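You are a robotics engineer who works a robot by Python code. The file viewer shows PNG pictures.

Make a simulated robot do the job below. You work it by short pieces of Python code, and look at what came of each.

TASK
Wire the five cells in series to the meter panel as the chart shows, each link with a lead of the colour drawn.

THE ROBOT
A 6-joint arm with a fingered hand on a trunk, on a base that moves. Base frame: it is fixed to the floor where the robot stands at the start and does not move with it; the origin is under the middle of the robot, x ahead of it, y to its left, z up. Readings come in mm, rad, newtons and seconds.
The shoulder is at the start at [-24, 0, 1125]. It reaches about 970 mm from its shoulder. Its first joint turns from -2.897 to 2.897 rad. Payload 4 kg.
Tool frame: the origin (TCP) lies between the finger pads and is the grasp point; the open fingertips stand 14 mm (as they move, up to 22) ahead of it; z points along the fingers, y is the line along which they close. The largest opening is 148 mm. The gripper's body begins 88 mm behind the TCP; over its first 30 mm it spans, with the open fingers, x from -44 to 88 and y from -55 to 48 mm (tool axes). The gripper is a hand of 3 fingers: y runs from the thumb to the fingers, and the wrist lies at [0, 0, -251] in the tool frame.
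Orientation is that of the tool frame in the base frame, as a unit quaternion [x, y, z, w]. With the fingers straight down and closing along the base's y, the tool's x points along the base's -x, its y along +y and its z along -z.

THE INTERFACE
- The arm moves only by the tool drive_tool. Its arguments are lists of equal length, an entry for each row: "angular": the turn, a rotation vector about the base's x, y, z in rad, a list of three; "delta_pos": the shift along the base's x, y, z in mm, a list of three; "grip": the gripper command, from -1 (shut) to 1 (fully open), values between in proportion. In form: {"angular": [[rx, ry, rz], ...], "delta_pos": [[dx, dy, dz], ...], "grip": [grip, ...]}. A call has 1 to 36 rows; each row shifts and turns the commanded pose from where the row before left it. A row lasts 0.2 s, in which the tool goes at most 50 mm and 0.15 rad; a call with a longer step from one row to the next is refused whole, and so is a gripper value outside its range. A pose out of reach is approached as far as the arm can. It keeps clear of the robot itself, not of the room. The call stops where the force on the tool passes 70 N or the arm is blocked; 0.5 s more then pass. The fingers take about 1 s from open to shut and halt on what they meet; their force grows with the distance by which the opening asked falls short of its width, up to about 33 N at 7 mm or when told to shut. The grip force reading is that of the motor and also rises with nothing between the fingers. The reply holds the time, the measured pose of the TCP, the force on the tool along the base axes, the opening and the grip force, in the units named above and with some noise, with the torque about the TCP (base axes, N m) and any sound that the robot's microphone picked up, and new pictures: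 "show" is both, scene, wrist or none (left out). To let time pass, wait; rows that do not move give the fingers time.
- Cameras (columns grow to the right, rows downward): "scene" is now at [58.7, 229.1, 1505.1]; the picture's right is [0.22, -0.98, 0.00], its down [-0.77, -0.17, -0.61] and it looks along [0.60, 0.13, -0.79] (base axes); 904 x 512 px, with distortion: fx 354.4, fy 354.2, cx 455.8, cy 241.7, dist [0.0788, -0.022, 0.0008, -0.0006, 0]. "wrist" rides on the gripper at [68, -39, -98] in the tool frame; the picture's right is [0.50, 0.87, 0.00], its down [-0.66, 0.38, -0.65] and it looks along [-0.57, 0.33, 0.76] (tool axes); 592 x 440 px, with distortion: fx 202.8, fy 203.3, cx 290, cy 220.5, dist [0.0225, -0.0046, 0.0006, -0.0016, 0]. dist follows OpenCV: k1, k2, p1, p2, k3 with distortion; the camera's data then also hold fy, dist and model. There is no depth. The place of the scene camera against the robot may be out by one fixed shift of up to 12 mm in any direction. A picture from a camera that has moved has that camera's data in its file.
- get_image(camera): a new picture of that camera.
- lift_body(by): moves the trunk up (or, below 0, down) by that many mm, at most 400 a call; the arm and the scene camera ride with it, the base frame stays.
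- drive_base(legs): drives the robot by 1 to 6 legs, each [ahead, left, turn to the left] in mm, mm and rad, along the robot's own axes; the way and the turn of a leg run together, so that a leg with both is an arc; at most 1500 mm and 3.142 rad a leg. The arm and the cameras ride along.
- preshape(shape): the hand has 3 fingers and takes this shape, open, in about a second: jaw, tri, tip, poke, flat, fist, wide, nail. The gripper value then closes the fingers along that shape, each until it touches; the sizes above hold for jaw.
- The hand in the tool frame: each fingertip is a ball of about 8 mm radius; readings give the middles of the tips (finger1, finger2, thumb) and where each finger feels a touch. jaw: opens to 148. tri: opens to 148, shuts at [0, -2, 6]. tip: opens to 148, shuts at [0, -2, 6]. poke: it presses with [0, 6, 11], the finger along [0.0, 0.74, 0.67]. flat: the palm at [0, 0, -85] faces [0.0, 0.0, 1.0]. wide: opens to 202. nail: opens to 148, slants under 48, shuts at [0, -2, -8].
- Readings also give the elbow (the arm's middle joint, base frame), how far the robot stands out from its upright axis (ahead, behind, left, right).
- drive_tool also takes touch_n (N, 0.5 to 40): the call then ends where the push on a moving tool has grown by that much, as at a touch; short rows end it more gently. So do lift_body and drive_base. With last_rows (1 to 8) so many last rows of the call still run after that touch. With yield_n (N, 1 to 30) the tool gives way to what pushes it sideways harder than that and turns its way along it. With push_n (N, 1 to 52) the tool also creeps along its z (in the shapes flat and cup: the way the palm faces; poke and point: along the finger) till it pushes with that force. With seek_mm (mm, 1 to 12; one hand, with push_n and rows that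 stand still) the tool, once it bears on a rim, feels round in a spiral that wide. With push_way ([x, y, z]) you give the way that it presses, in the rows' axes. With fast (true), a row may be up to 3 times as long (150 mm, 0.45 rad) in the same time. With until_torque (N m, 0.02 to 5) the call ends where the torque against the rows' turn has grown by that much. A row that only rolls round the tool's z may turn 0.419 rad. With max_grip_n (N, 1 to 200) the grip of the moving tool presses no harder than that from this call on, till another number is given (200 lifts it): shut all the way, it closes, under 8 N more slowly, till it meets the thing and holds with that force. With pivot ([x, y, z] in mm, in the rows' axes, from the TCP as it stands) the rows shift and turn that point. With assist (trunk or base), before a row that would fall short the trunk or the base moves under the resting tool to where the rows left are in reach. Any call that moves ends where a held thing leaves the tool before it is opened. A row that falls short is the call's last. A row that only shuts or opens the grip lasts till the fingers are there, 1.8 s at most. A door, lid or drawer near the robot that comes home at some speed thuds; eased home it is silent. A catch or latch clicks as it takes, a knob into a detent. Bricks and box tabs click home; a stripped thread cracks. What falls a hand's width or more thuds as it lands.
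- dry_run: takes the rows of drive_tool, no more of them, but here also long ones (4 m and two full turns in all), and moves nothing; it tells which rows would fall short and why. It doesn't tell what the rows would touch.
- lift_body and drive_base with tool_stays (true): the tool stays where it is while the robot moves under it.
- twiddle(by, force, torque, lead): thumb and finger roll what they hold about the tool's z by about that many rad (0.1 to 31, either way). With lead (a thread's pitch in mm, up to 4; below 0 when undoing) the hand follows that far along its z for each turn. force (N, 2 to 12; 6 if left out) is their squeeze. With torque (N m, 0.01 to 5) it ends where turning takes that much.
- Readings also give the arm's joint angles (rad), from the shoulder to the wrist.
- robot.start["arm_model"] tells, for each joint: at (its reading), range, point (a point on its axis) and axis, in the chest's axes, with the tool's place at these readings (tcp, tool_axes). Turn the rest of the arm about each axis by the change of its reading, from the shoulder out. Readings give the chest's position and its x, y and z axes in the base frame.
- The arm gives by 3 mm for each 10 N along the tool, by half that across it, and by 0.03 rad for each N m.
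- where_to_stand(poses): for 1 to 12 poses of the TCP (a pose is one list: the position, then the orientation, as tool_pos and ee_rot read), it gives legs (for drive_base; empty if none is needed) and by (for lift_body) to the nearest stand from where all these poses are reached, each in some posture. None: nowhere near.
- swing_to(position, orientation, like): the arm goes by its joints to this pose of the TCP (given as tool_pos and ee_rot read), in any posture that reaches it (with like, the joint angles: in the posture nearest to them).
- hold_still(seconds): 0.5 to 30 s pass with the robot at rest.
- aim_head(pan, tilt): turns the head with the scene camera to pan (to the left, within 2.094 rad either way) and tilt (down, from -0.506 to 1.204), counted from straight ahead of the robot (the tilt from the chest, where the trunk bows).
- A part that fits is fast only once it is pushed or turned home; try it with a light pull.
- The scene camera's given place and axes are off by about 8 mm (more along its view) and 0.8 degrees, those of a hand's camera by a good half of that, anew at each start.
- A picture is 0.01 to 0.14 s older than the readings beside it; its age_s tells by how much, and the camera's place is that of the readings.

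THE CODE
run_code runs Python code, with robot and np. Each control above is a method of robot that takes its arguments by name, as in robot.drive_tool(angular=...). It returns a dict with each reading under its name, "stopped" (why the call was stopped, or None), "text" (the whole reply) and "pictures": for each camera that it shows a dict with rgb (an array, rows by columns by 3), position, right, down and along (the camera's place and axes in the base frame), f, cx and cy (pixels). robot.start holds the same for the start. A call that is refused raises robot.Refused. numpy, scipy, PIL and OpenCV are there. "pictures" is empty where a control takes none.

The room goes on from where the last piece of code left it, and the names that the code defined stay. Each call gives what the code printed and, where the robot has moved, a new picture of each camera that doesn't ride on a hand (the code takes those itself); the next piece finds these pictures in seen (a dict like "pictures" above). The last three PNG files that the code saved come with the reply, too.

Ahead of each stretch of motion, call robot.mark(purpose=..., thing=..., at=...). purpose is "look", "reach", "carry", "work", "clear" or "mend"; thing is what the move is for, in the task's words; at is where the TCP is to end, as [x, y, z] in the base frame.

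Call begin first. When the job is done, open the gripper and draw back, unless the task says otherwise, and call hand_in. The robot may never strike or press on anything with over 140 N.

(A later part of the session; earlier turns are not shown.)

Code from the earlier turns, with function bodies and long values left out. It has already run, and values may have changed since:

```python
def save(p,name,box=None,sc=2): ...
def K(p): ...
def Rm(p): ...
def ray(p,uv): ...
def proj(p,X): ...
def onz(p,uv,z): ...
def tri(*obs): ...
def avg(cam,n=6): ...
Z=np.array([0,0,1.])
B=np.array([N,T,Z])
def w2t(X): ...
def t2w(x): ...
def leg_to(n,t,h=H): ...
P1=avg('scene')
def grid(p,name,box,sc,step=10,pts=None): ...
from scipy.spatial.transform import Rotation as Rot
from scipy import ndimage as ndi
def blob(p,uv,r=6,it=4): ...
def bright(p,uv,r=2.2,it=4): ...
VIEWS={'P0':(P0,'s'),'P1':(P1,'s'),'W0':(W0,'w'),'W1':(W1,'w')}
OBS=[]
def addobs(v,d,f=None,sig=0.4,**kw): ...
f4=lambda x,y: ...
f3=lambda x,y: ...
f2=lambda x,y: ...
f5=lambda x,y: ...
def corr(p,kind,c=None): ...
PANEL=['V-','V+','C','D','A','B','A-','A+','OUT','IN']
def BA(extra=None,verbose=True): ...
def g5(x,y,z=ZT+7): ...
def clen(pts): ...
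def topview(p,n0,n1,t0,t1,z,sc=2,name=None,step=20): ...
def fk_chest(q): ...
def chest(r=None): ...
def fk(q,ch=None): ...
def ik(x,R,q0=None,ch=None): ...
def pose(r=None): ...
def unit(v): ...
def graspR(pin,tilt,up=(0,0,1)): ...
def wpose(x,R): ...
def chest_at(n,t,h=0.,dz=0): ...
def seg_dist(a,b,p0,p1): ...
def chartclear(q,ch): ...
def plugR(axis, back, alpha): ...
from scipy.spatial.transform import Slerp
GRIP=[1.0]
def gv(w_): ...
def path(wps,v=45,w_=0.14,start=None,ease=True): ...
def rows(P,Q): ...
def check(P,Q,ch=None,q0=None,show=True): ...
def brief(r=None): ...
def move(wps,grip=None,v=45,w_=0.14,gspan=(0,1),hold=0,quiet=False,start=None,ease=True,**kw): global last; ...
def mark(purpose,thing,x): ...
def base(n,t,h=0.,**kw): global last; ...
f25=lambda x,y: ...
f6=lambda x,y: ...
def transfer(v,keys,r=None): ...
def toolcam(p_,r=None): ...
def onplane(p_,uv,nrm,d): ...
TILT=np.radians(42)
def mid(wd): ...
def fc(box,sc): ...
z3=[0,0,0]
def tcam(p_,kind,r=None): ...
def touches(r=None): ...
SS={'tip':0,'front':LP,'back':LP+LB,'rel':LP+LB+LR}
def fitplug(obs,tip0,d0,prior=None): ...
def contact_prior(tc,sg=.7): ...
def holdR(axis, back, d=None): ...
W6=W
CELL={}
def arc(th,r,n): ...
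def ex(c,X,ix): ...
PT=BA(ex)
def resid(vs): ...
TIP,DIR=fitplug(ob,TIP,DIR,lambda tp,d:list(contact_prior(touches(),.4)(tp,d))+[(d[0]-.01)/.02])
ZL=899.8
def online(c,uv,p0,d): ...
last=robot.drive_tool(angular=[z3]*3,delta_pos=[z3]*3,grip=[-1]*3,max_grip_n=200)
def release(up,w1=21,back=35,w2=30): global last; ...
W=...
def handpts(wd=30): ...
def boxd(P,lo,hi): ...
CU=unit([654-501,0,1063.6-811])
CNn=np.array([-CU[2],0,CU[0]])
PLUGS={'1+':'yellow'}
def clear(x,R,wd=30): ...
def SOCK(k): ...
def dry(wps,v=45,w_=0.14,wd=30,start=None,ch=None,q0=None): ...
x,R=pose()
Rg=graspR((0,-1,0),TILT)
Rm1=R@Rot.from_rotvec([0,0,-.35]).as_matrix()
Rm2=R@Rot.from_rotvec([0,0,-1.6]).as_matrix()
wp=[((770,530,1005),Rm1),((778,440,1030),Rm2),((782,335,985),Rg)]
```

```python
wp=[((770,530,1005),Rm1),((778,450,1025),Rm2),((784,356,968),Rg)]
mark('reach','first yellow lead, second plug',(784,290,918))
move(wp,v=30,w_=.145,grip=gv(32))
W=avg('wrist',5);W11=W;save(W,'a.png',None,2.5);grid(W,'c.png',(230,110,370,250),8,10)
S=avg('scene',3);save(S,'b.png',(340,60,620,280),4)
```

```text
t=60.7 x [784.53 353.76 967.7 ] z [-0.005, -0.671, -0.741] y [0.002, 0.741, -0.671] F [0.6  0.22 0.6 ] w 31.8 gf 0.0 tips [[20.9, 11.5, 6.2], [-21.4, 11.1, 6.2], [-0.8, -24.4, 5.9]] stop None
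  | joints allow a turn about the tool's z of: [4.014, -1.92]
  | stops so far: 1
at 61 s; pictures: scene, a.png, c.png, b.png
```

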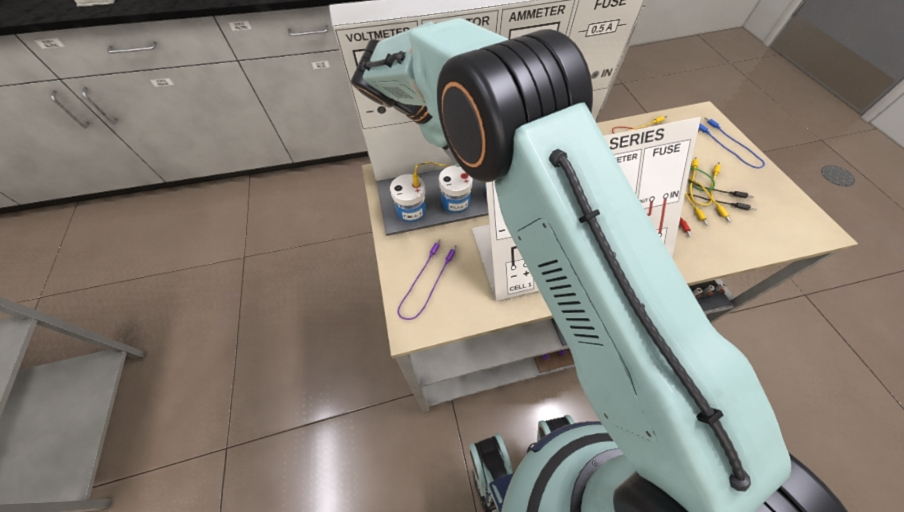

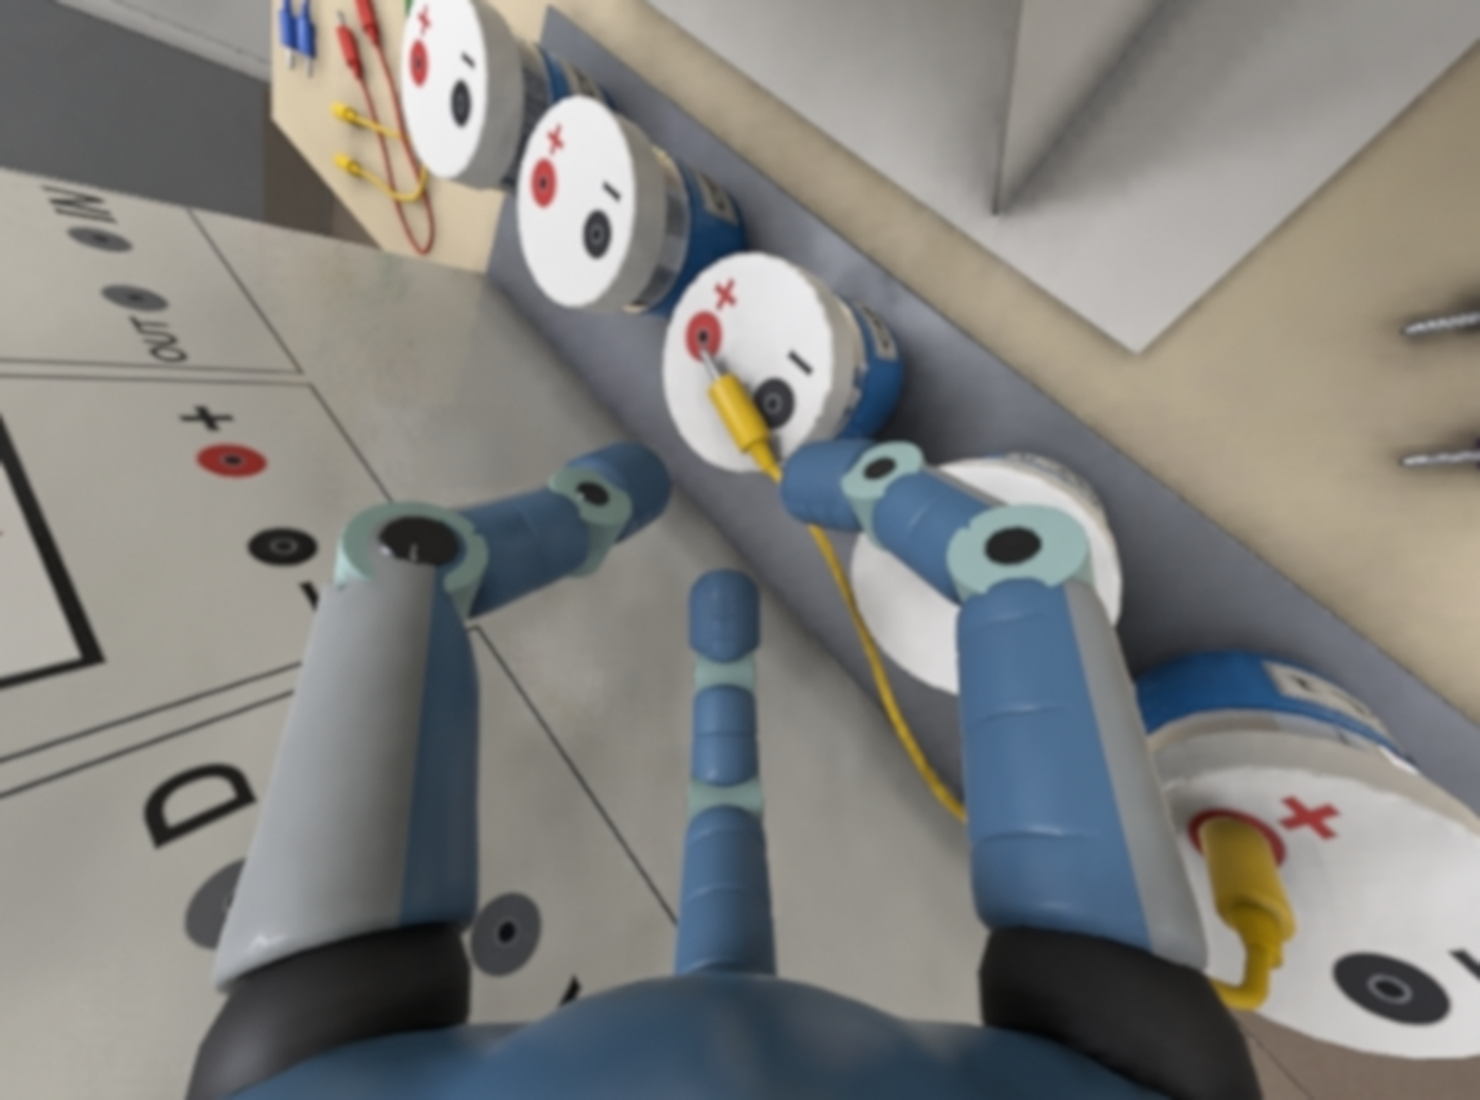

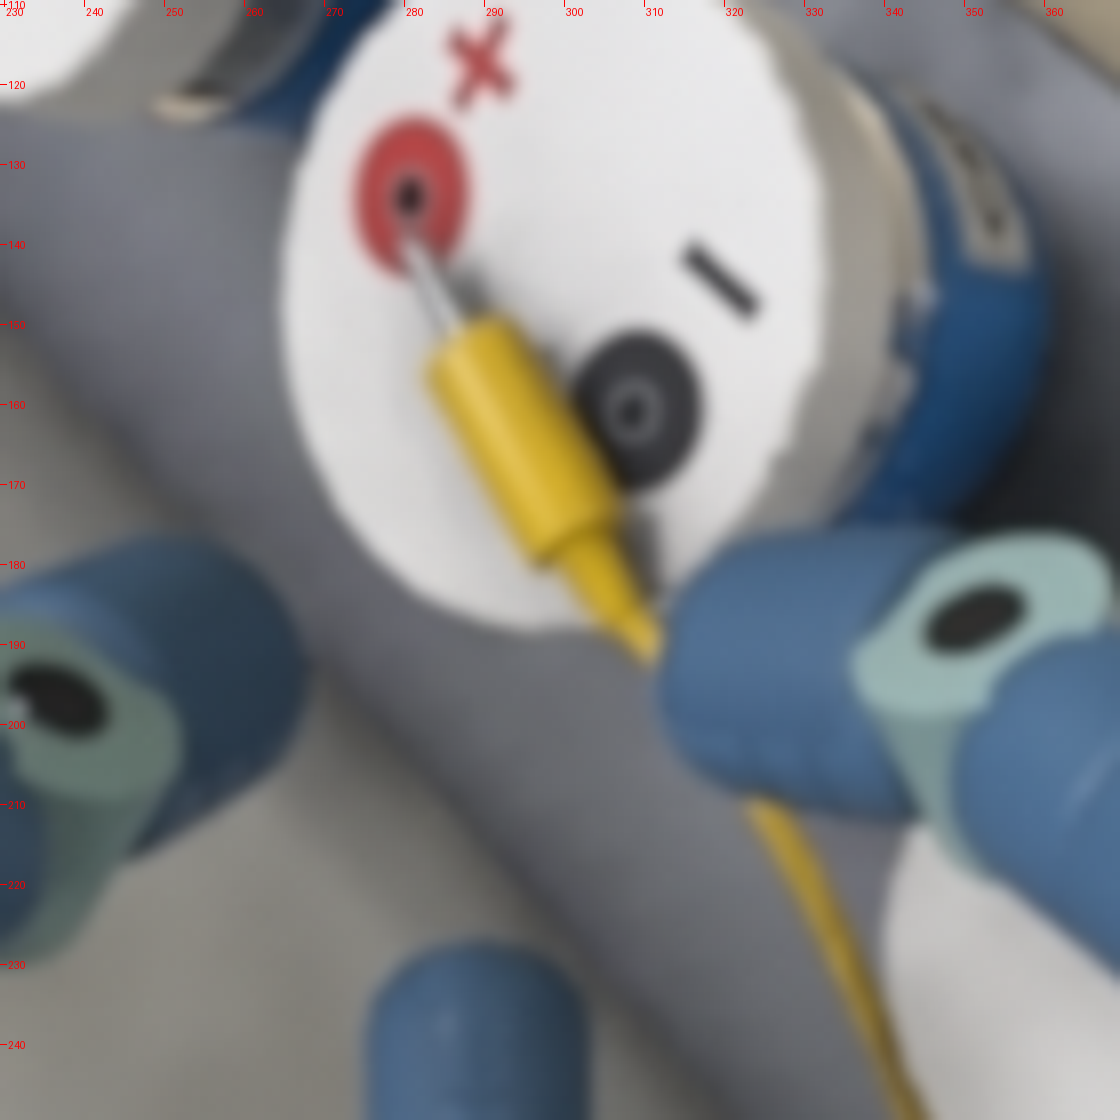

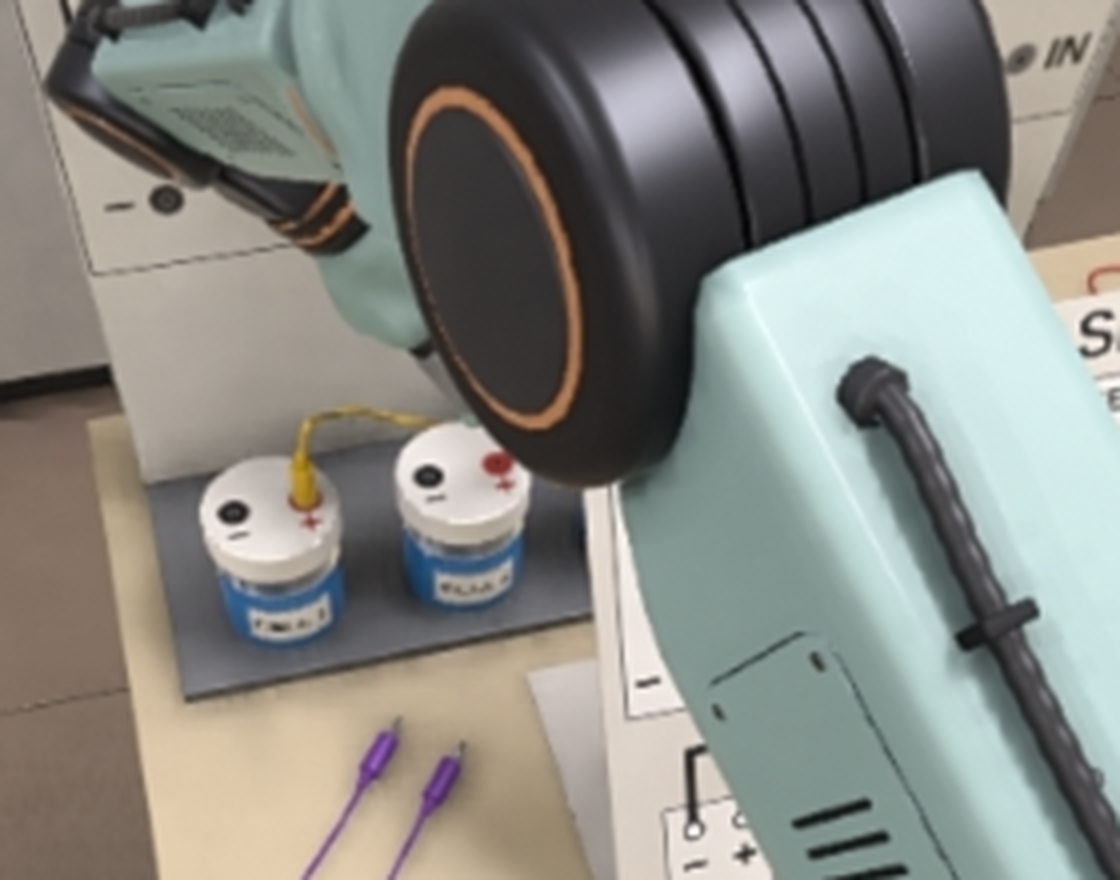

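```python
VIEWS['W11']=(W11,'w'); f8=fc((230,110),8)
addobs('W11',{'3+':f8(409,195),'3-':f8(632,411),'4-':f25(596,234),'4+':f25(543,183),'5-':f25(460,104),'5+':f25(419,63),'1-':f25(1389,988),'B':f25(507,932),'A-':f25(282,546),'A+':f25(233,460),'OUT':f25(136,298),'IN':f25(101,238)},sig=.5)
def ex2(c,X,ix): return list(ex(c,X,ix))+[(X[ix['1+']][2]-900.0)/.4]
PT=BA(ex2)
for k in PT:
    if k[0] in '12345' or k in PANEL: print(k,w2t(PT[k]),end='; ')
print(); resid(['W7','W8','W9','W11'])
CW=corr(W11,'w'); print(tcam(W11,'w')['position'])
pts_=[w2t(onz(CW,f8(*a),ZL+6.3)) for a in ((404,232),(466,345),(580,540),(632,628))]
print(pts_,[round(float(np.linalg.norm(a-b)),1) for a,b in zip(pts_,pts_[1:])])
```

```text
rms 5.28606913573642 {'s': (array([-4.6, -1.1,  7.4]), [0.07, -0.09, -0.15]), 'w': (array([ 0.4, -1.6,  0.9]), [-0.3, 0.05, -0.06])}
1+ [774.9  490.93 900.04]; 1- [775.31 531.02 899.95]; 2+ [774.64 380.81 899.94]; 2- [774.77 420.96 899.96]; 3+ [774.31 270.61 900.01]; 3- [774.45 310.67 900.05]; 4+ [774.13 160.51 899.94]; 4- [774.2  200.61 899.97]; A [ 889.51  385.52 1014.53]; A+ [ 888.6   196.18 1014.67]; A- [ 888.79  240.19 1014.87]; B [ 889.43  341.77 1014.53]; C [ 889.7   385.6  1054.51]; D [ 889.42  341.38 1054.56]; IN [ 887.94   51.76 1014.59]; OUT [ 888.2    95.64 1014.6 ]; V+ [ 890.05  486.6  1014.64]; V- [ 890.27  530.42 1014.61]; 
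W7 {'3-': [1.0, -0.1], '3+': [0.9, 0.1], '4-': [0.5, 1.0], '4+': [0.1, 0.6], 'chTL': [0.9, 0.0], 'pTR': [0.8, 0.8]}
W8 {'1+': [-1.5, -0.3], '2-': [-0.8, 0.0], '2+': [-0.9, -0.1], '3-': [-0.4, 0.0], '4-': [-0.0, -0.1], '4+': [-0.2, 0.1], 'C': [-0.6, 0.1], 'D': [-0.6, 0.3], 'A': [-0.5, 0.0], 'B': [-0.8, -0.2]}
W9 {'1+': [-0.1, -0.0], '1-': [-0.2, 0.4], '2-': [0.1, -0.1], '2+': [0.2, 0.0], 'A': [-0.3, -0.1], 'C': [-0.7, -0.1], 'D': [-0.5, -0.6], 'B': [-0.1, 0.0]}
W11 {'3+': [0.0, 0.5], '3-': [0.1, 0.3], '4-': [0.3, 0.6], '4+': [0.2, 0.6], '1-': [-2.3, -1.4], 'B': [-30.0, -55.3], 'A-': [1.5, 0.3], 'A+': [0.9, 0.4], 'OUT': [0.7, 0.5], 'IN': [0.5, 0.8]}
[ 69.88 -40.96 -95.99]
[array([775.4 , 276.36, 906.1 ]), array([780.01, 291.06, 906.1 ]), array([787.23, 316.74, 906.1 ]), array([790.38, 328.15, 906.1 ])] [15.4, 26.7, 11.8]
at 61 s; pictures: none, as the robot has not moved
```

```python
OBS[:]=[(v,'A' if (v=='W11' and k=='B') else k,uv,sg) for v,k,uv,sg in OBS]
PT=BA(ex2); resid(['W11'])
for i in range(5):
    CELL['%d-'%(i+1)]=np.array([775.1-.3*i,531.0-110.1*i,900.]);CELL['%d+'%(i+1)]=np.array([775.0-.3*i,490.9-110.1*i,900.])
ZL=900.
def plug_on(W_,f_,clicks,z):
    c=corr(W_,'w'); P=np.array([w2t(onz(c,f_(*a),z+6.4)) for a in clicks.values()]); s_=np.array([SS[k] for k in clicks])
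    co=np.polyfit(s_,P,1); d=unit(-co[0]); tp=(P+s_[:,None]*d).mean(0); print('plug tip',tp,'dir',d,'scale %.2f'%np.linalg.norm(co[0])); return tp,d
def grasp_pose(tp,d,zs,tilt=None,s_=38.8,wd=32):
    tilt=TILT if tilt is None else tilt; R=graspR(d,tilt); gp=tp-s_*d; x=gp-R@mid(wd); x[2]=zs+8.5+mid(wd)[1]*np.sin(tilt)+6*np.cos(tilt); return x,R
tp,d=plug_on(W11,f8,{'tip':(404,232),'front':(466,345),'back':(580,540)},ZL)
xt,Rg=grasp_pose(tp,d,ZL); print(xt)
x,R=pose(); wp=[(xt+[0,0,22]-d*14,Rg),(xt+[0,0,5],Rg)]
dry(wp+[(xt,Rg)],v=20)
mark('reach','first yellow lead, second plug',xt)
move(wp,v=18,w_=.1)
W=avg('wrist',4); c=corr(W,'w'); grid(W,'c.png',(230,150,370,270),8,10,proj(c,t2w(np.array([tp-d*s_ for s_ in SS.values()]))))
x,R=pose();print('off',R.T@(xt+[0,0,5]-x))
```

```text
rms 0.6671461888439034 {'s': (array([-4.8, -1.2,  7.6]), [0.07, -0.11, -0.15]), 'w': (array([ 0.8, -1.4,  1.1]), [-0.33, 0.11, -0.04])}
W11 {'3+': [-0.0, 0.4], '3-': [-0.0, 0.2], '4-': [0.3, 0.6], '4+': [0.2, 0.6], '1-': [-2.2, -1.4], 'A': [0.6, -1.0], 'A-': [1.3, 0.1], 'A+': [0.8, 0.3], 'OUT': [0.7, 0.4], 'IN': [0.6, 0.8]}
plug tip [775.42 276.76 906.4 ] dir [-0.28 -0.96 -0.  ] scale 1.00
[784.9  309.31 920.99]
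rows 5 ikerr 0.0 maxdq 0.13 chart fore/hand 134 127 q min [-0.28, 0.87, 0.81, -0.75, 1.37, -1.0] max [-0.19, 1.05, 1.1, -0.66, 1.56, -0.91] end [-0.19, 1.05, 0.86, -0.66, 1.51, -0.91]
{'panel': (4, 20, 3), 'chart': (29, 15, 0), 'table': (100, 0, 5), 'lids': (0, 0, 5), 'plugs': (82, 4, 5)}
every row is in reach
t=62.3 x [783.83 310.34 926.9 ] z [-0.188, -0.641, -0.744] y [0.203, 0.716, -0.668] F [0.34 0.38 0.  ] w 31.8 gf 0.1 tips [[20.9, 11.5, 6.2], [-21.4, 11.1, 6.2], [-0.8, -24.4, 5.9]] stop None
  | joints allow a turn about the tool's z of: [3.84, -2.094]
  | stops so far: 1
off [-1.31  0.09  1.14]
at 62 s; pictures: scene, c.png
```

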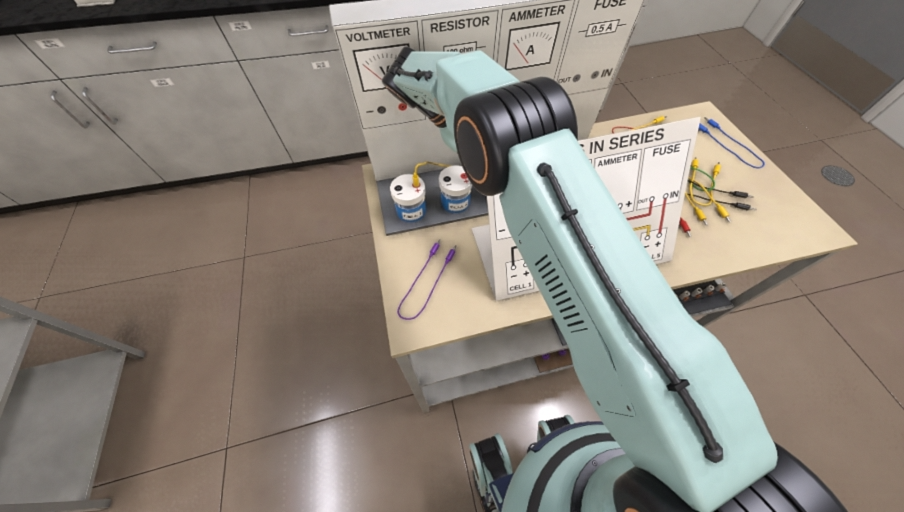

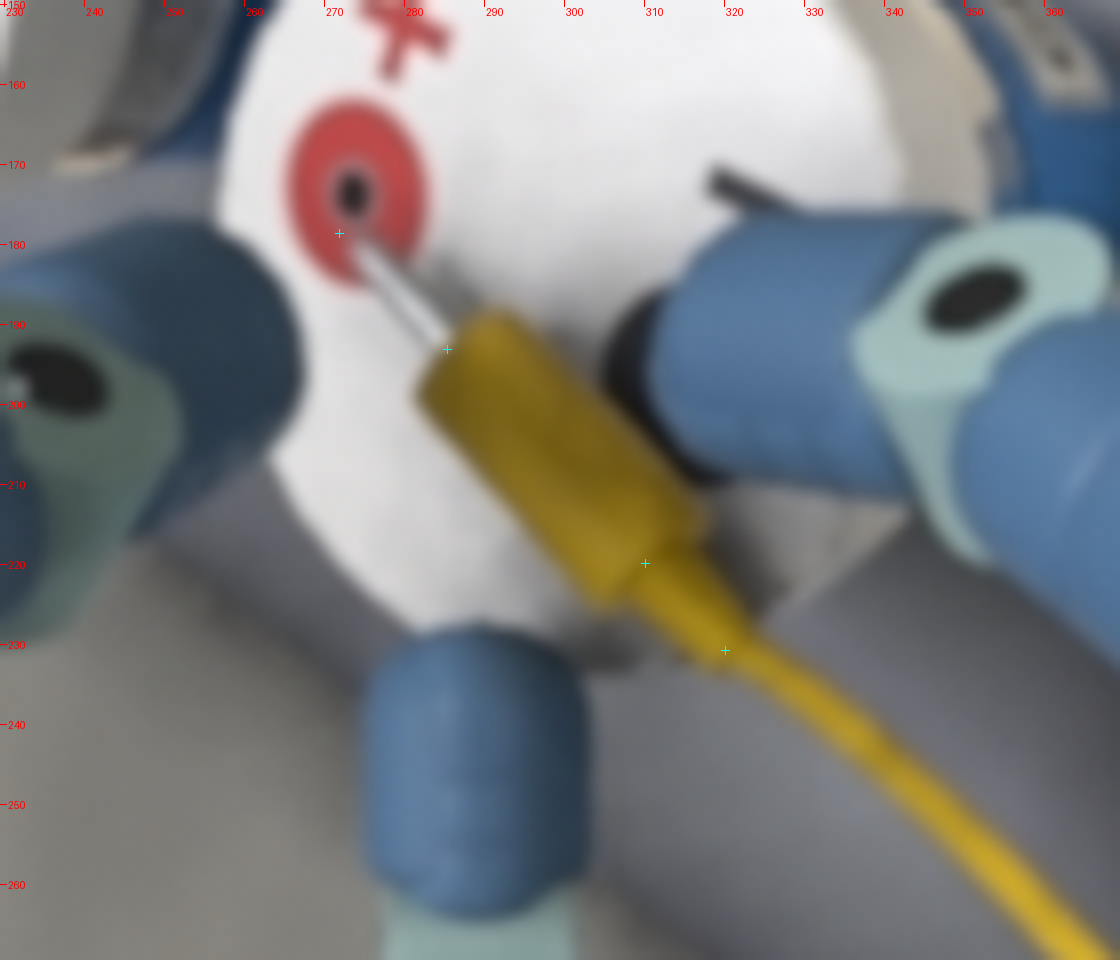

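```python
def close_on(xt,R,extra=1.0,n=15):
    global last
    x,_=pose(); move([(np.r_[xt[:2],xt[2]+2.2],R),(xt+[0,0,-.6],R)],v=2.2,touch_n=2.5,ease=False,quiet=True); print('down',pose()[0],w2t(last['force']),touches())
    dd=t2w((R@np.array([0,3.2,0])+[0,0,-extra])/3).tolist()
    last=robot.drive_tool(angular=[z3]*5,delta_pos=[dd]*3+[z3]*2,grip=[gv(27),gv(22.5),gv(18),gv(10),-1],max_grip_n=n);GRIP[0]=-1;brief()
close_on(xt,Rg)
x,R=pose()
mark('carry','first yellow lead, second plug to cell 2 -',x+[0,0,25])
move([(x+[-6,3,25],R)],v=10)
W=avg('wrist',4); grid(W,'c.png',(240,150,340,250),10,10)
```

```text
down [785.29 310.04 920.5 ] [-1.58  0.49  2.1 ] [[17.6, 14.0, 15.0], [-16.5, 15.1, 15.1], None]
t=65.1 x [786.37 312.78 915.6 ] z [-0.182, -0.643, -0.744] y [0.215, 0.713, -0.668] F [-0.26 -0.43  0.  ] w 20.9 gf 15.1 tips [[11.5, 1.9, 1.9], [-10.4, 2.2, 1.4], [-0.3, -7.5, -0.5]] stop None
  | mean force: [-0.14, -0.51, -0.22]
  | touch: [[6.4, 3.3, 7.9], [-6.0, 3.1, 7.3], -]
  | joints allow a turn about the tool's z of: [3.84, -2.094]
  | stops so far: 1
t=66.4 x [780.16 314.32 940.7 ] z [-0.186, -0.641, -0.745] y [0.216, 0.713, -0.667] F [ 0.12 -0.19  0.2 ] w 20.9 gf 14.9 tips [[11.5, 1.9, 1.9], [-10.4, 2.2, 1.4], [-0.3, -7.5, -0.5]] stop None
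  | touch: [[5.9, 3.3, 7.8], [-5.5, 4.5, 7.3], -]
  | joints allow a turn about the tool's z of: [3.84, -2.094]
  | stops so far: 1
at 66 s; pictures: scene, c.png
```

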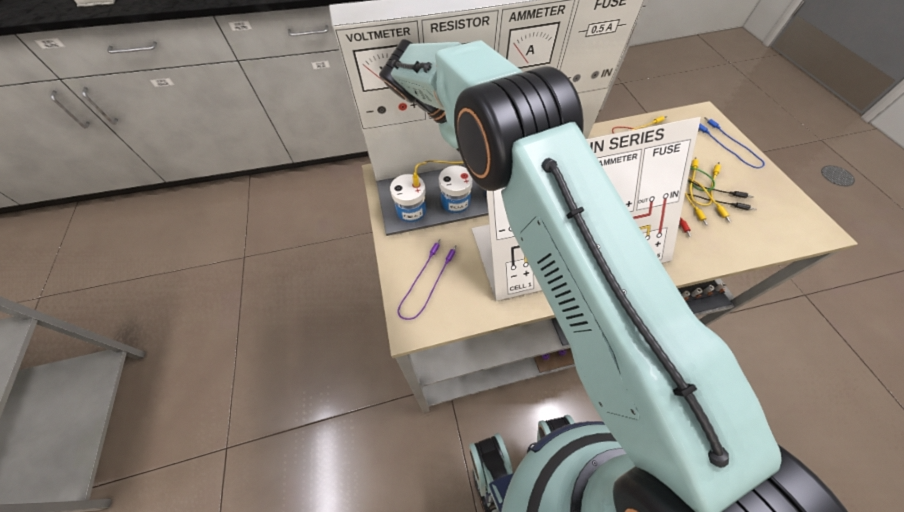

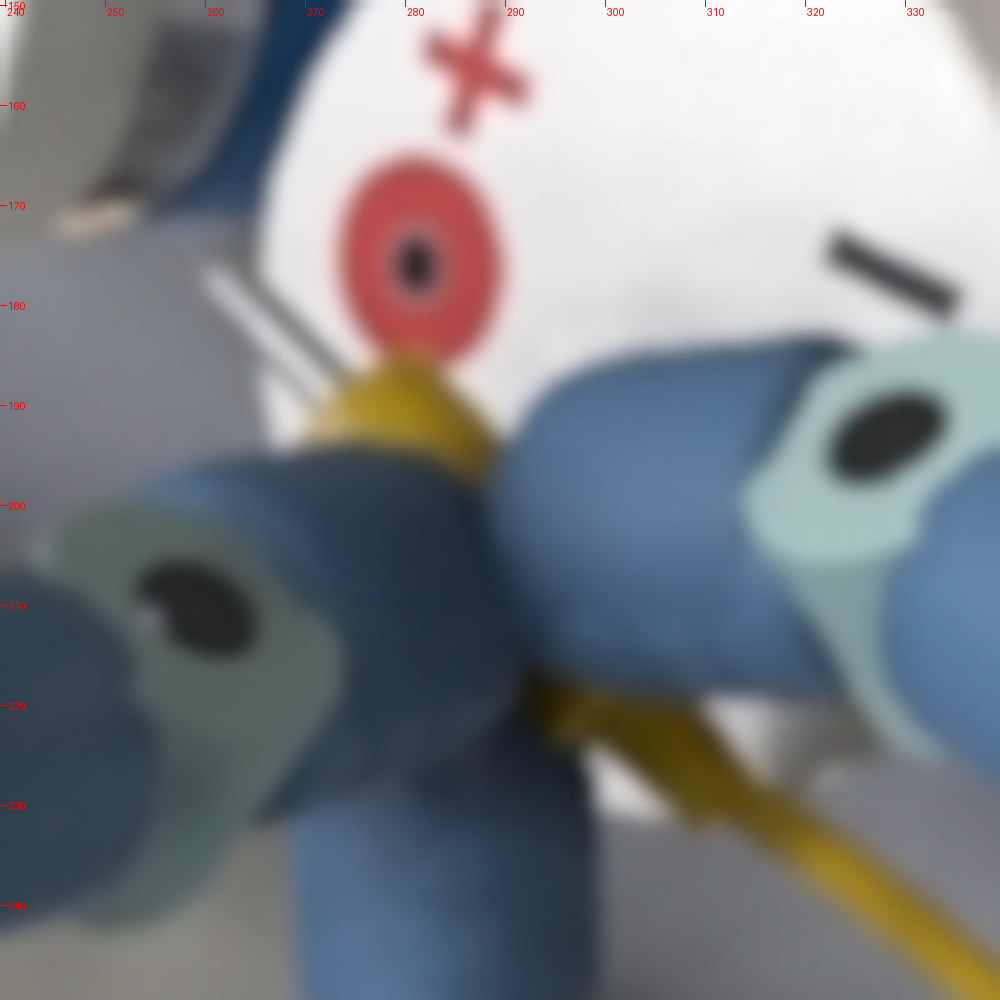

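```python
def inhand(W_,f_,clicks,xs=.03):
    global TIP,DIR
    TW=tcam(W_,'w'); sg={'tip':.5,'front':.8,'back':.8,'rel':.8}
    TIP,DIR=fitplug([(TW,k,f_(*a),sg[k]) for k,a in clicks.items()],np.array([0,-24,33.]),np.array([0,-.75,.66]),lambda tp,d:list(contact_prior(touches(),.4)(tp,d))+[d[0]/xs])
inhand(W,fc((240,150),10),{'tip':(208,262),'front':(352,402),'rel':(735,800)})
Ri=holdR((0,0,-1),(0,-1,0)); x,R=pose()
xpre=CELL['2-']+[0,0,12]-Ri@TIP
Rh=Slerp([0,1],Rot.from_matrix([R,Ri]))([.3,.8]).as_matrix()
wp=[((780,345,975),Rh[0]),((776,400,978),Rh[1]),(xpre,Ri)]
o=dry(wp,v=25,w_=.13,wd=8);print(clear(xpre-[0,0,30],Ri,8),chartclear(ik(xpre-[0,0,30],Ri,np.insert(o[-1,4:],2,0))[0],chest()))
```

```text
tip [  0.09 -22.55  31.28] dir [-0.005, -0.775, 0.632] alpha 50.8 res [-0.1 -0.4  0.3  1.1 -0.3 -0.2  0.   0.2  0.6 -0.2] sd [0.57 0.38 0.91]
rows 14 ikerr 0.0 maxdq 0.14 chart fore/hand 108 112 q min [-0.19, 0.71, 0.9, -0.66, 1.14, -2.23] max [0.21, 1.01, 1.26, 0.93, 1.52, -0.9] end [0.21, 0.88, 1.24, 0.93, 1.31, -2.23]
{'panel': (13, 20, 0), 'chart': (14, 15, 10), 'table': (123, 0, 0), 'lids': (23, 0, 0), 'plugs': (59, 0, 14)}
every row is in reach
{'panel': (62, 9), 'chart': (66, 15), 'table': (94, 11), 'lids': (-6, 11), 'plugs': (57, 0)} [88, 112]
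at 66 s; pictures: scene
```

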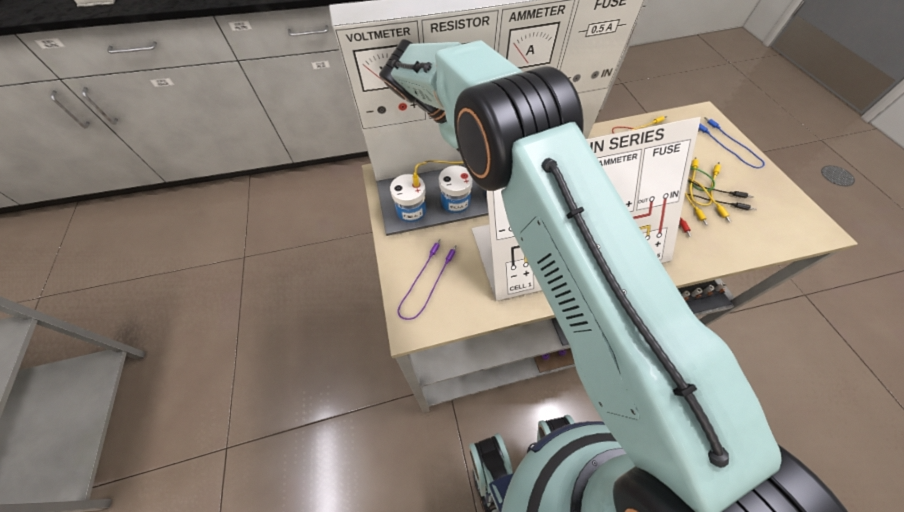

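```python
xpre=CELL['2-']+[0,0,11]-Ri@TIP
wp=[((785,345,965),Rh[0]),((787,396,966),Rh[1]),(xpre,Ri)]
o=dry(wp,v=25,w_=.13,wd=8)
mark('carry','first yellow lead, second plug into cell 2 -',xpre-[0,0,27])
move(wp,v=25,w_=.13,hold=1)
def axis_of(k): return Z if k[0] in '12345' else np.array([-1.,0,0])
def see_socket(W_,k,r=3.0):
    # the socket's middle in this picture, from the fit of its coloured disc
    c=corr(W_,'w'); s0=SOCK(k); ax=axis_of(k); e1=np.array([0,1.,0]); e2=np.cross(ax,e1)
    g=W_['rgb'][...,1].astype(np.float32); a=np.linspace(0,2*np.pi,48,endpoint=False); ring=np.outer(np.cos(a),e1)+np.outer(np.sin(a),e2)
    def sc(o):
        v=[]
        for rad in (7.4,10.4):
            uv=proj(c,t2w(s0+o[0]*e1+o[1]*e2+rad*ring)); v.append(ndi.map_coordinates(g,[uv[:,1],uv[:,0]],order=1))
        return np.clip(v[1]-v[0],0,None).mean()
    best=max(((sc((i,j)),i,j) for i in np.arange(-5,5.1,.5) for j in np.arange(-5,5.1,.5)))
    best=max(((sc((best[1]+i,best[2]+j)),best[1]+i,best[2]+j) for i in np.arange(-.5,.51,.1) for j in np.arange(-.5,.51,.1)))
    return s0+best[1]*e1+best[2]*e2
def look_socket(k,name='c.png'):
    global W,SK
    W=avg('wrist',5); SK=see_socket(W,k); x,R=pose(); print('socket',SK,'off',SK-SOCK(k),'tip',x+R@TIP,'dir',R@DIR)
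    grid(W,name,(230,140,330,240),10,10,np.r_[proj(corr(W,'w'),t2w(SK)),proj(tcam(W,'w'),np.array([TIP-DIR*s_ for s_ in SS.values()]))])
look_socket('2-')
```

```text
rows 14 ikerr 0.0 maxdq 0.14 chart fore/hand 107 112 q min [-0.19, 0.75, 0.9, -0.66, 1.15, -2.23] max [0.21, 1.01, 1.24, 0.93, 1.52, -0.9] end [0.21, 0.88, 1.24, 0.93, 1.3, -2.23]
{'panel': (13, 20, 0), 'chart': (25, 15, 9), 'table': (123, 0, 0), 'lids': (23, 0, 0), 'plugs': (59, 0, 14)}
every row is in reach
t=69.4 x [775.66 410.92 949.1 ] z [0.005, 0.773, -0.635] y [0.0, 0.635, 0.773] F [ 0.32 -0.43  0.1 ] w 20.9 gf 15.0 tips [[11.5, 1.9, 1.9], [-10.4, 2.2, 1.4], [-0.3, -7.5, -0.5]] stop None
  | touch: [[6.8, 3.4, 7.8], [-6.2, 3.1, 8.7], -]
  | joints allow a turn about the tool's z of: [5.236, -0.698]
  | stops so far: 1
socket [773.5 420.5 900. ] off [-1.3 -0.4  0. ] tip [775.7  420.78 911.82] dir [ 0.01 -0.   -1.  ]
at 70 s; pictures: scene, c.png
```

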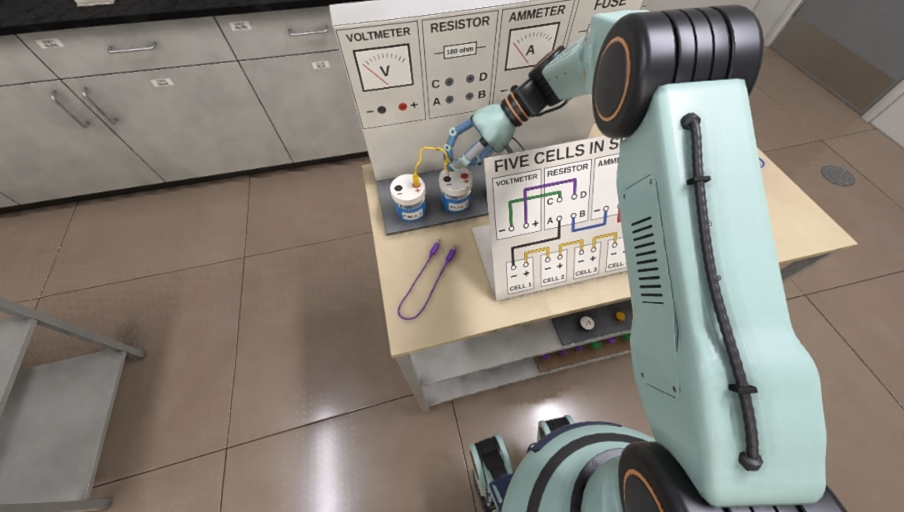

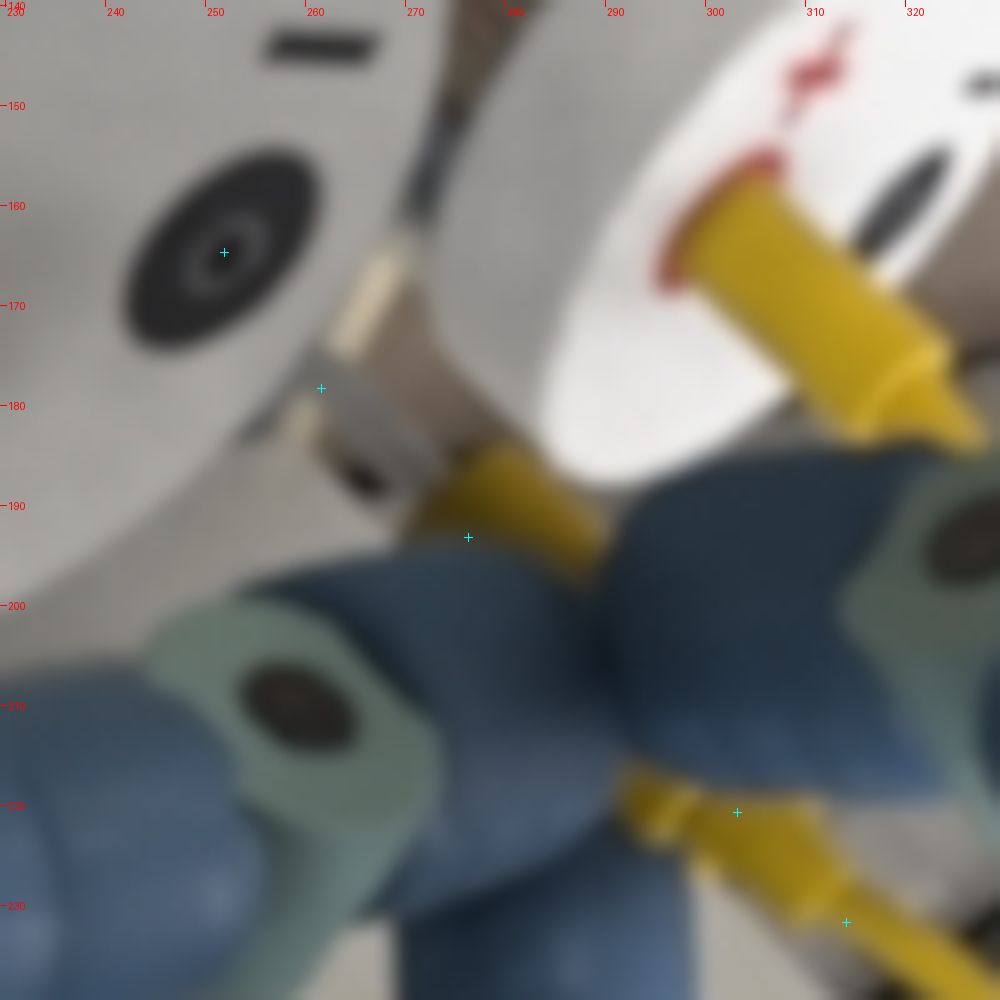

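```python
RAW={k:W[k] for k in ('f','fy','cx','cy','dist')}
RAW.update(position=np.array([67.7,-39.1,-97.5]),right=np.array([.5,.866,0]),down=np.array([-.6552,.3783,-.654]),along=np.array([-.5664,.327,.7565]))
x,R=pose(); print('raw now',R.T@(w2t(W['position'])-x),[R.T@w2t(W[k]) for k in ('right','down','along')])
def tcamW(): return corr(RAW,'w')
def campose(W_):
    Rc=Rm(W_); U,_,Vt=np.linalg.svd(Rc); Rc=U@Vt; Rt=Rm(RAW); U,_,Vt=np.linalg.svd(Rt); Rt=U@Vt
    R=B@Rc.T@Rt; return w2t(W_['position'])-R@RAW['position'],R
def here():
    return campose(robot.get_image(camera='wrist')['pictures']['wrist'])
print(pose()[0],campose(W)[0],here()[0],tcamW()['position'])
def inhand(f_,clicks,xs=.03):
    global TIP,DIR
    TW=tcamW(); sg={'tip':.5,'front':.8,'back':.8,'rel':.8}; m=np.mean([[(a+b)/2 for a,b in zip(*t_[:2])] for t_ in TCH],0); m[0]=(m[0]+(last['fingertips'][0][0]+last['fingertips'][1][0])/2)/2
    TIP,DIR=fitplug([(TW,k,f_(*a),sg[k]) for k,a in clicks.items()],np.array([0,-24,33.]),np.array([0,-.75,.66]),lambda tp,d:list(contact_prior([m,m],.4)(tp,d))+[d[0]/xs])
TCH=[[[5.9,3.3,7.8],[-5.5,4.5,7.3]],touches()]
f10=fc((230,140),10)
inhand(f10,{'tip':(308,362),'front':(452,502),'rel':(828,895)})
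def look_socket(k,name='c.png'):
    global W,SK
    W=avg('wrist',5); SK=see_socket(W,k); x,R=campose(W); print('socket',SK,'off',SK-SOCK(k),'tip',x+R@TIP,'dir',R@DIR)
    grid(W,name,(230,140,330,240),10,10,np.r_[proj(corr(W,'w'),t2w(SK)),proj(tcamW(),np.array([TIP-DIR*s_ for s_ in SS.values()]))])
look_socket('2-')
```

```text
raw now [ 69.56 -39.96 -96.95] [array([0.5 , 0.87, 0.  ]), array([-0.66,  0.38, -0.65]), array([-0.57,  0.32,  0.76])]
[775.66 410.92 949.1 ] [773.86 410.61 947.6 ] [773.98 410.4  947.47] [ 68.33 -38.58 -95.76]
tip [ -0.46 -22.81  31.02] dir [-0.023, -0.75, 0.661] alpha 48.7 res [-0.  -0.6  0.   0.7  0.1  0.  -0.  -0.1  0.  -0.8] sd [0.55 0.37 0.86]
socket [773.6 420.4 900. ] off [-1.2 -0.5  0. ] tip [774.46 419.74 910.12] dir [ 0.02  0.03 -1.  ]
at 70 s; pictures: c.png
```

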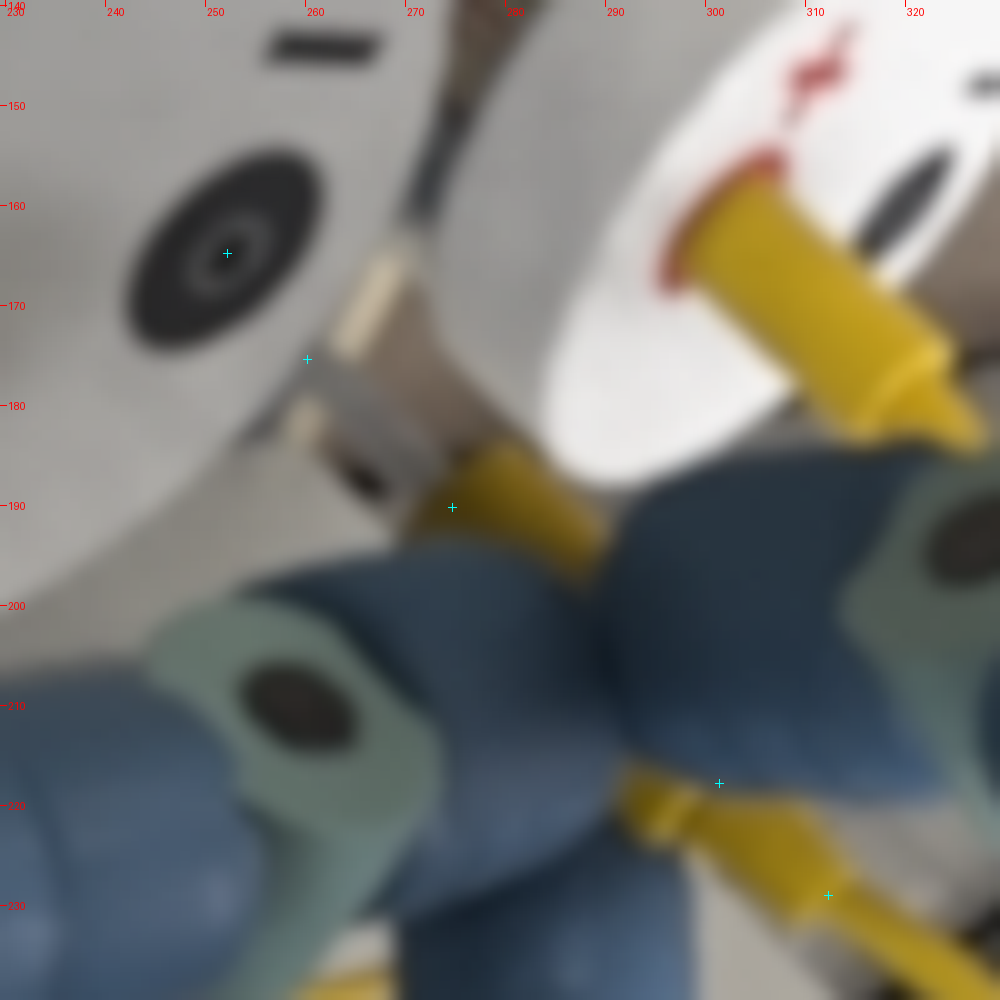

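```python
def steps(ds,grip=None,**kw):
    global last
    ds=[t2w(d).tolist() for d in ds]; g=[GRIP[0] if grip is None else grip]*len(ds) if not isinstance(grip,list) else grip
    last=robot.drive_tool(angular=[z3]*len(ds),delta_pos=ds,grip=g,**kw); GRIP[0]=g[-1]; return last
def tipnow():
    x,R=here(); return x+R@TIP
def heard(): return [ln for ln in last['text'].split('\n') if ln.startswith('heard')]
def enter(k,depth=4.0):
    ax=axis_of(k); e=SK-tipnow(); h=-(e@ax); lat=e+h*ax
    steps([lat*.6-ax*(h-3)*.4,lat*.4-ax*(h-3)*.6])
    e=SK-tipnow(); h=-(e@ax); lat=e+h*ax; print('lat',lat,'h %.1f'%h)
    n=int(np.ceil((h+depth)/1.2)); steps([(lat if i==0 and np.linalg.norm(lat)>.5 else 0)-ax*(h+depth)/n for i in range(n)],touch_n=3)
    e=tipnow()-SK; print('tip-socket',e,'F',w2t(last['force']),last['stopped'] and 'touch',touches())
    W=avg('wrist',2); grid(W,'c.png',(235,150,325,240),9,10)
enter('2-')
```

```text
lat [0.79 0.45 0.  ] h 3.7
tip-socket [ 0.55  1.66 -3.24] F [ 0.34 -0.21  0.5 ] None [[5.8, 3.7, 7.3], [-5.8, 4.2, 8.3], None]
at 73 s; pictures: scene, c.png
```

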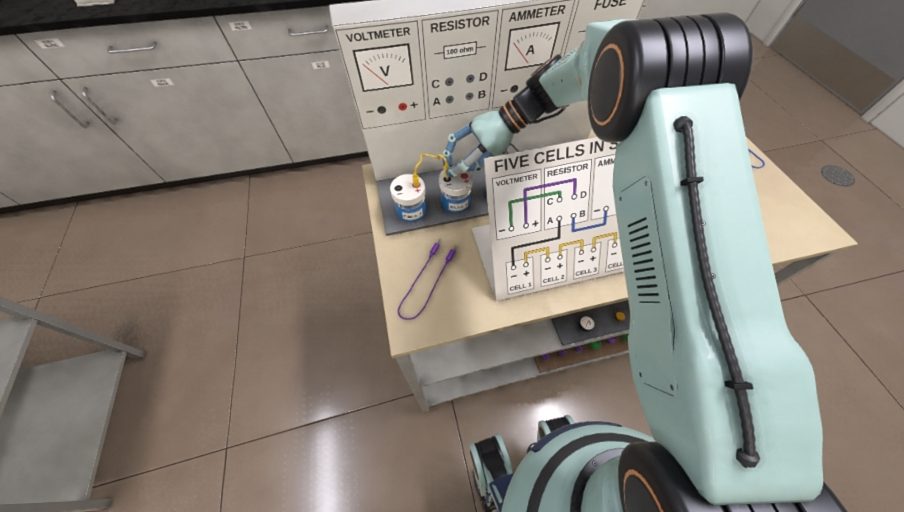

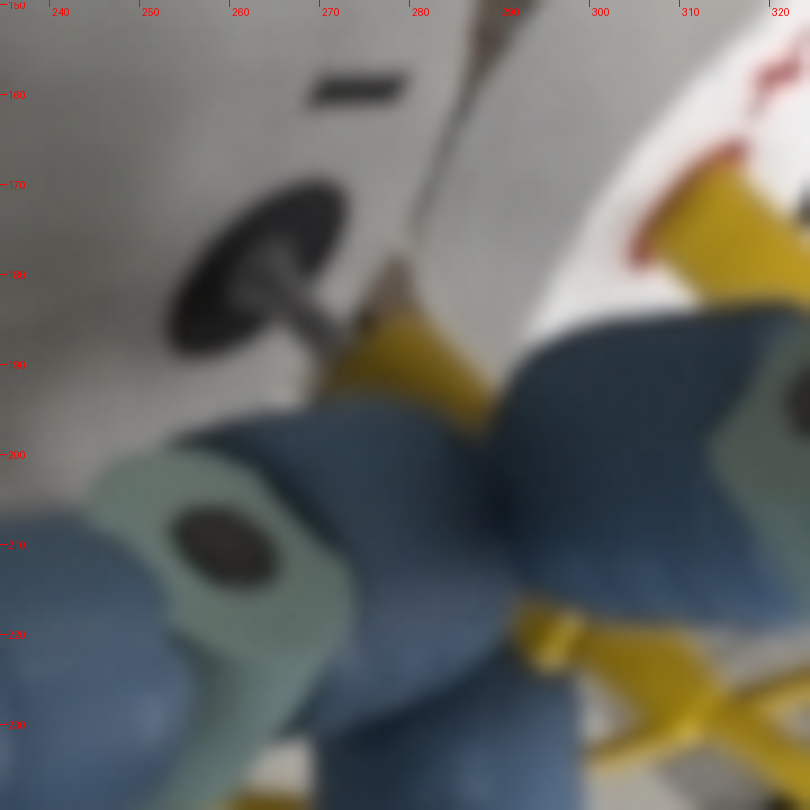

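```python
def press(k,total=22,fmax=17):
    global SN
    ax=axis_of(k); dep=-((tipnow()-SK)@ax)
    if dep<6: steps([-ax*(6-dep)/2]*2)
    n=int(total/1.6); steps([0*ax]+[-ax*1.6]*n,touch_n=fmax,max_grip_n=200); SN=heard()
    print('pressed: tip-socket',tipnow()-SK,'F',w2t(last['force']),last['stopped'] and 'touch',SN,touches(),last['fingertips'])
    W=avg('wrist',2); grid(W,'c.png',(255,170,345,260),9,10,proj(corr(W,'w'),t2w(SK+np.outer([0,26.5,36.5],ax))))
mark('work','first yellow lead, plug in cell 2 -',here()[0]-[0,0,13])
press('2-',20)
```

```text
pressed: tip-socket [ -0.6   -0.52 -22.93] F [-1.35 -2.81  1.8 ] None ['heard: snap'] [None, None, None] [[10.1, 2.9, 1.4], [-9.9, -2.5, 0.5], [0.0, 2.0, -5.1]]
at 76 s; pictures: scene, c.png
```

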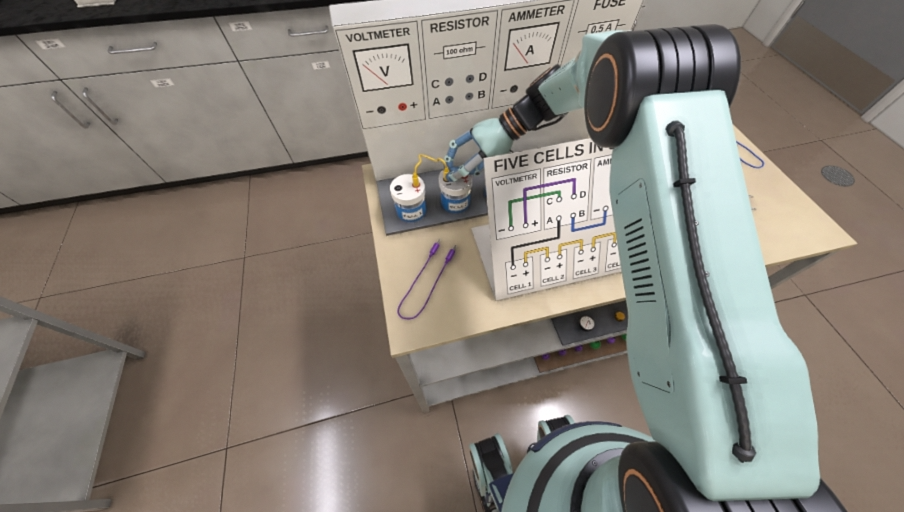

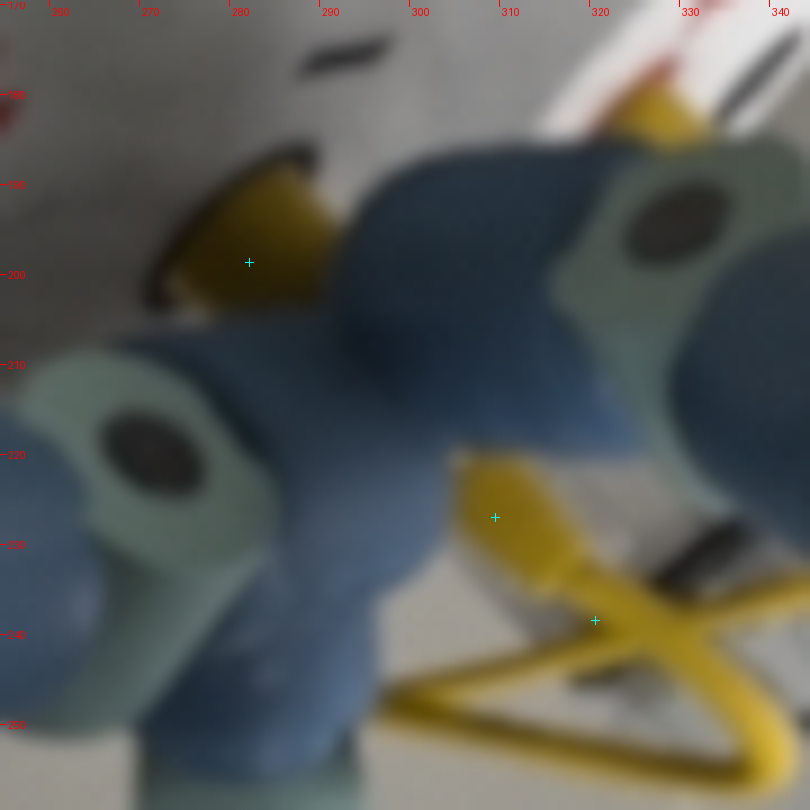

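```python
PLUGS['2-']='yellow'
x,R=pose()
mark('clear','first yellow lead, plug in cell 2 -',x-45*R[:,2]+[0,0,15])
move([(x-12*R[:,2]+[0,0,6],R),(x-45*R[:,2]+[0,0,15],R)],grip=gv(32),gspan=(.35,1),v=14)
W=avg('wrist',4);save(W,'c.png',(150,60,450,300),4)
save(W6,'a.png',(20,0,200,160),7)
topview(corr(P1,'s'),560,800,-310,-90,803,5,'b.png')
```

```text
t=77.9 x [774.24 378.46 957.5 ] z [0.004, 0.771, -0.637] y [0.001, 0.637, 0.771] F [0.16 0.26 0.1 ] w 33.9 gf 0.1 tips [[19.9, 11.9, 6.5], [-19.7, 12.5, 5.5], [-0.5, -24.3, 5.0]] stop None
  | joints allow a turn about the tool's z of: [5.236, -0.698]
  | stops so far: 1
at 78 s; pictures: scene, c.png, a.png, b.png
```

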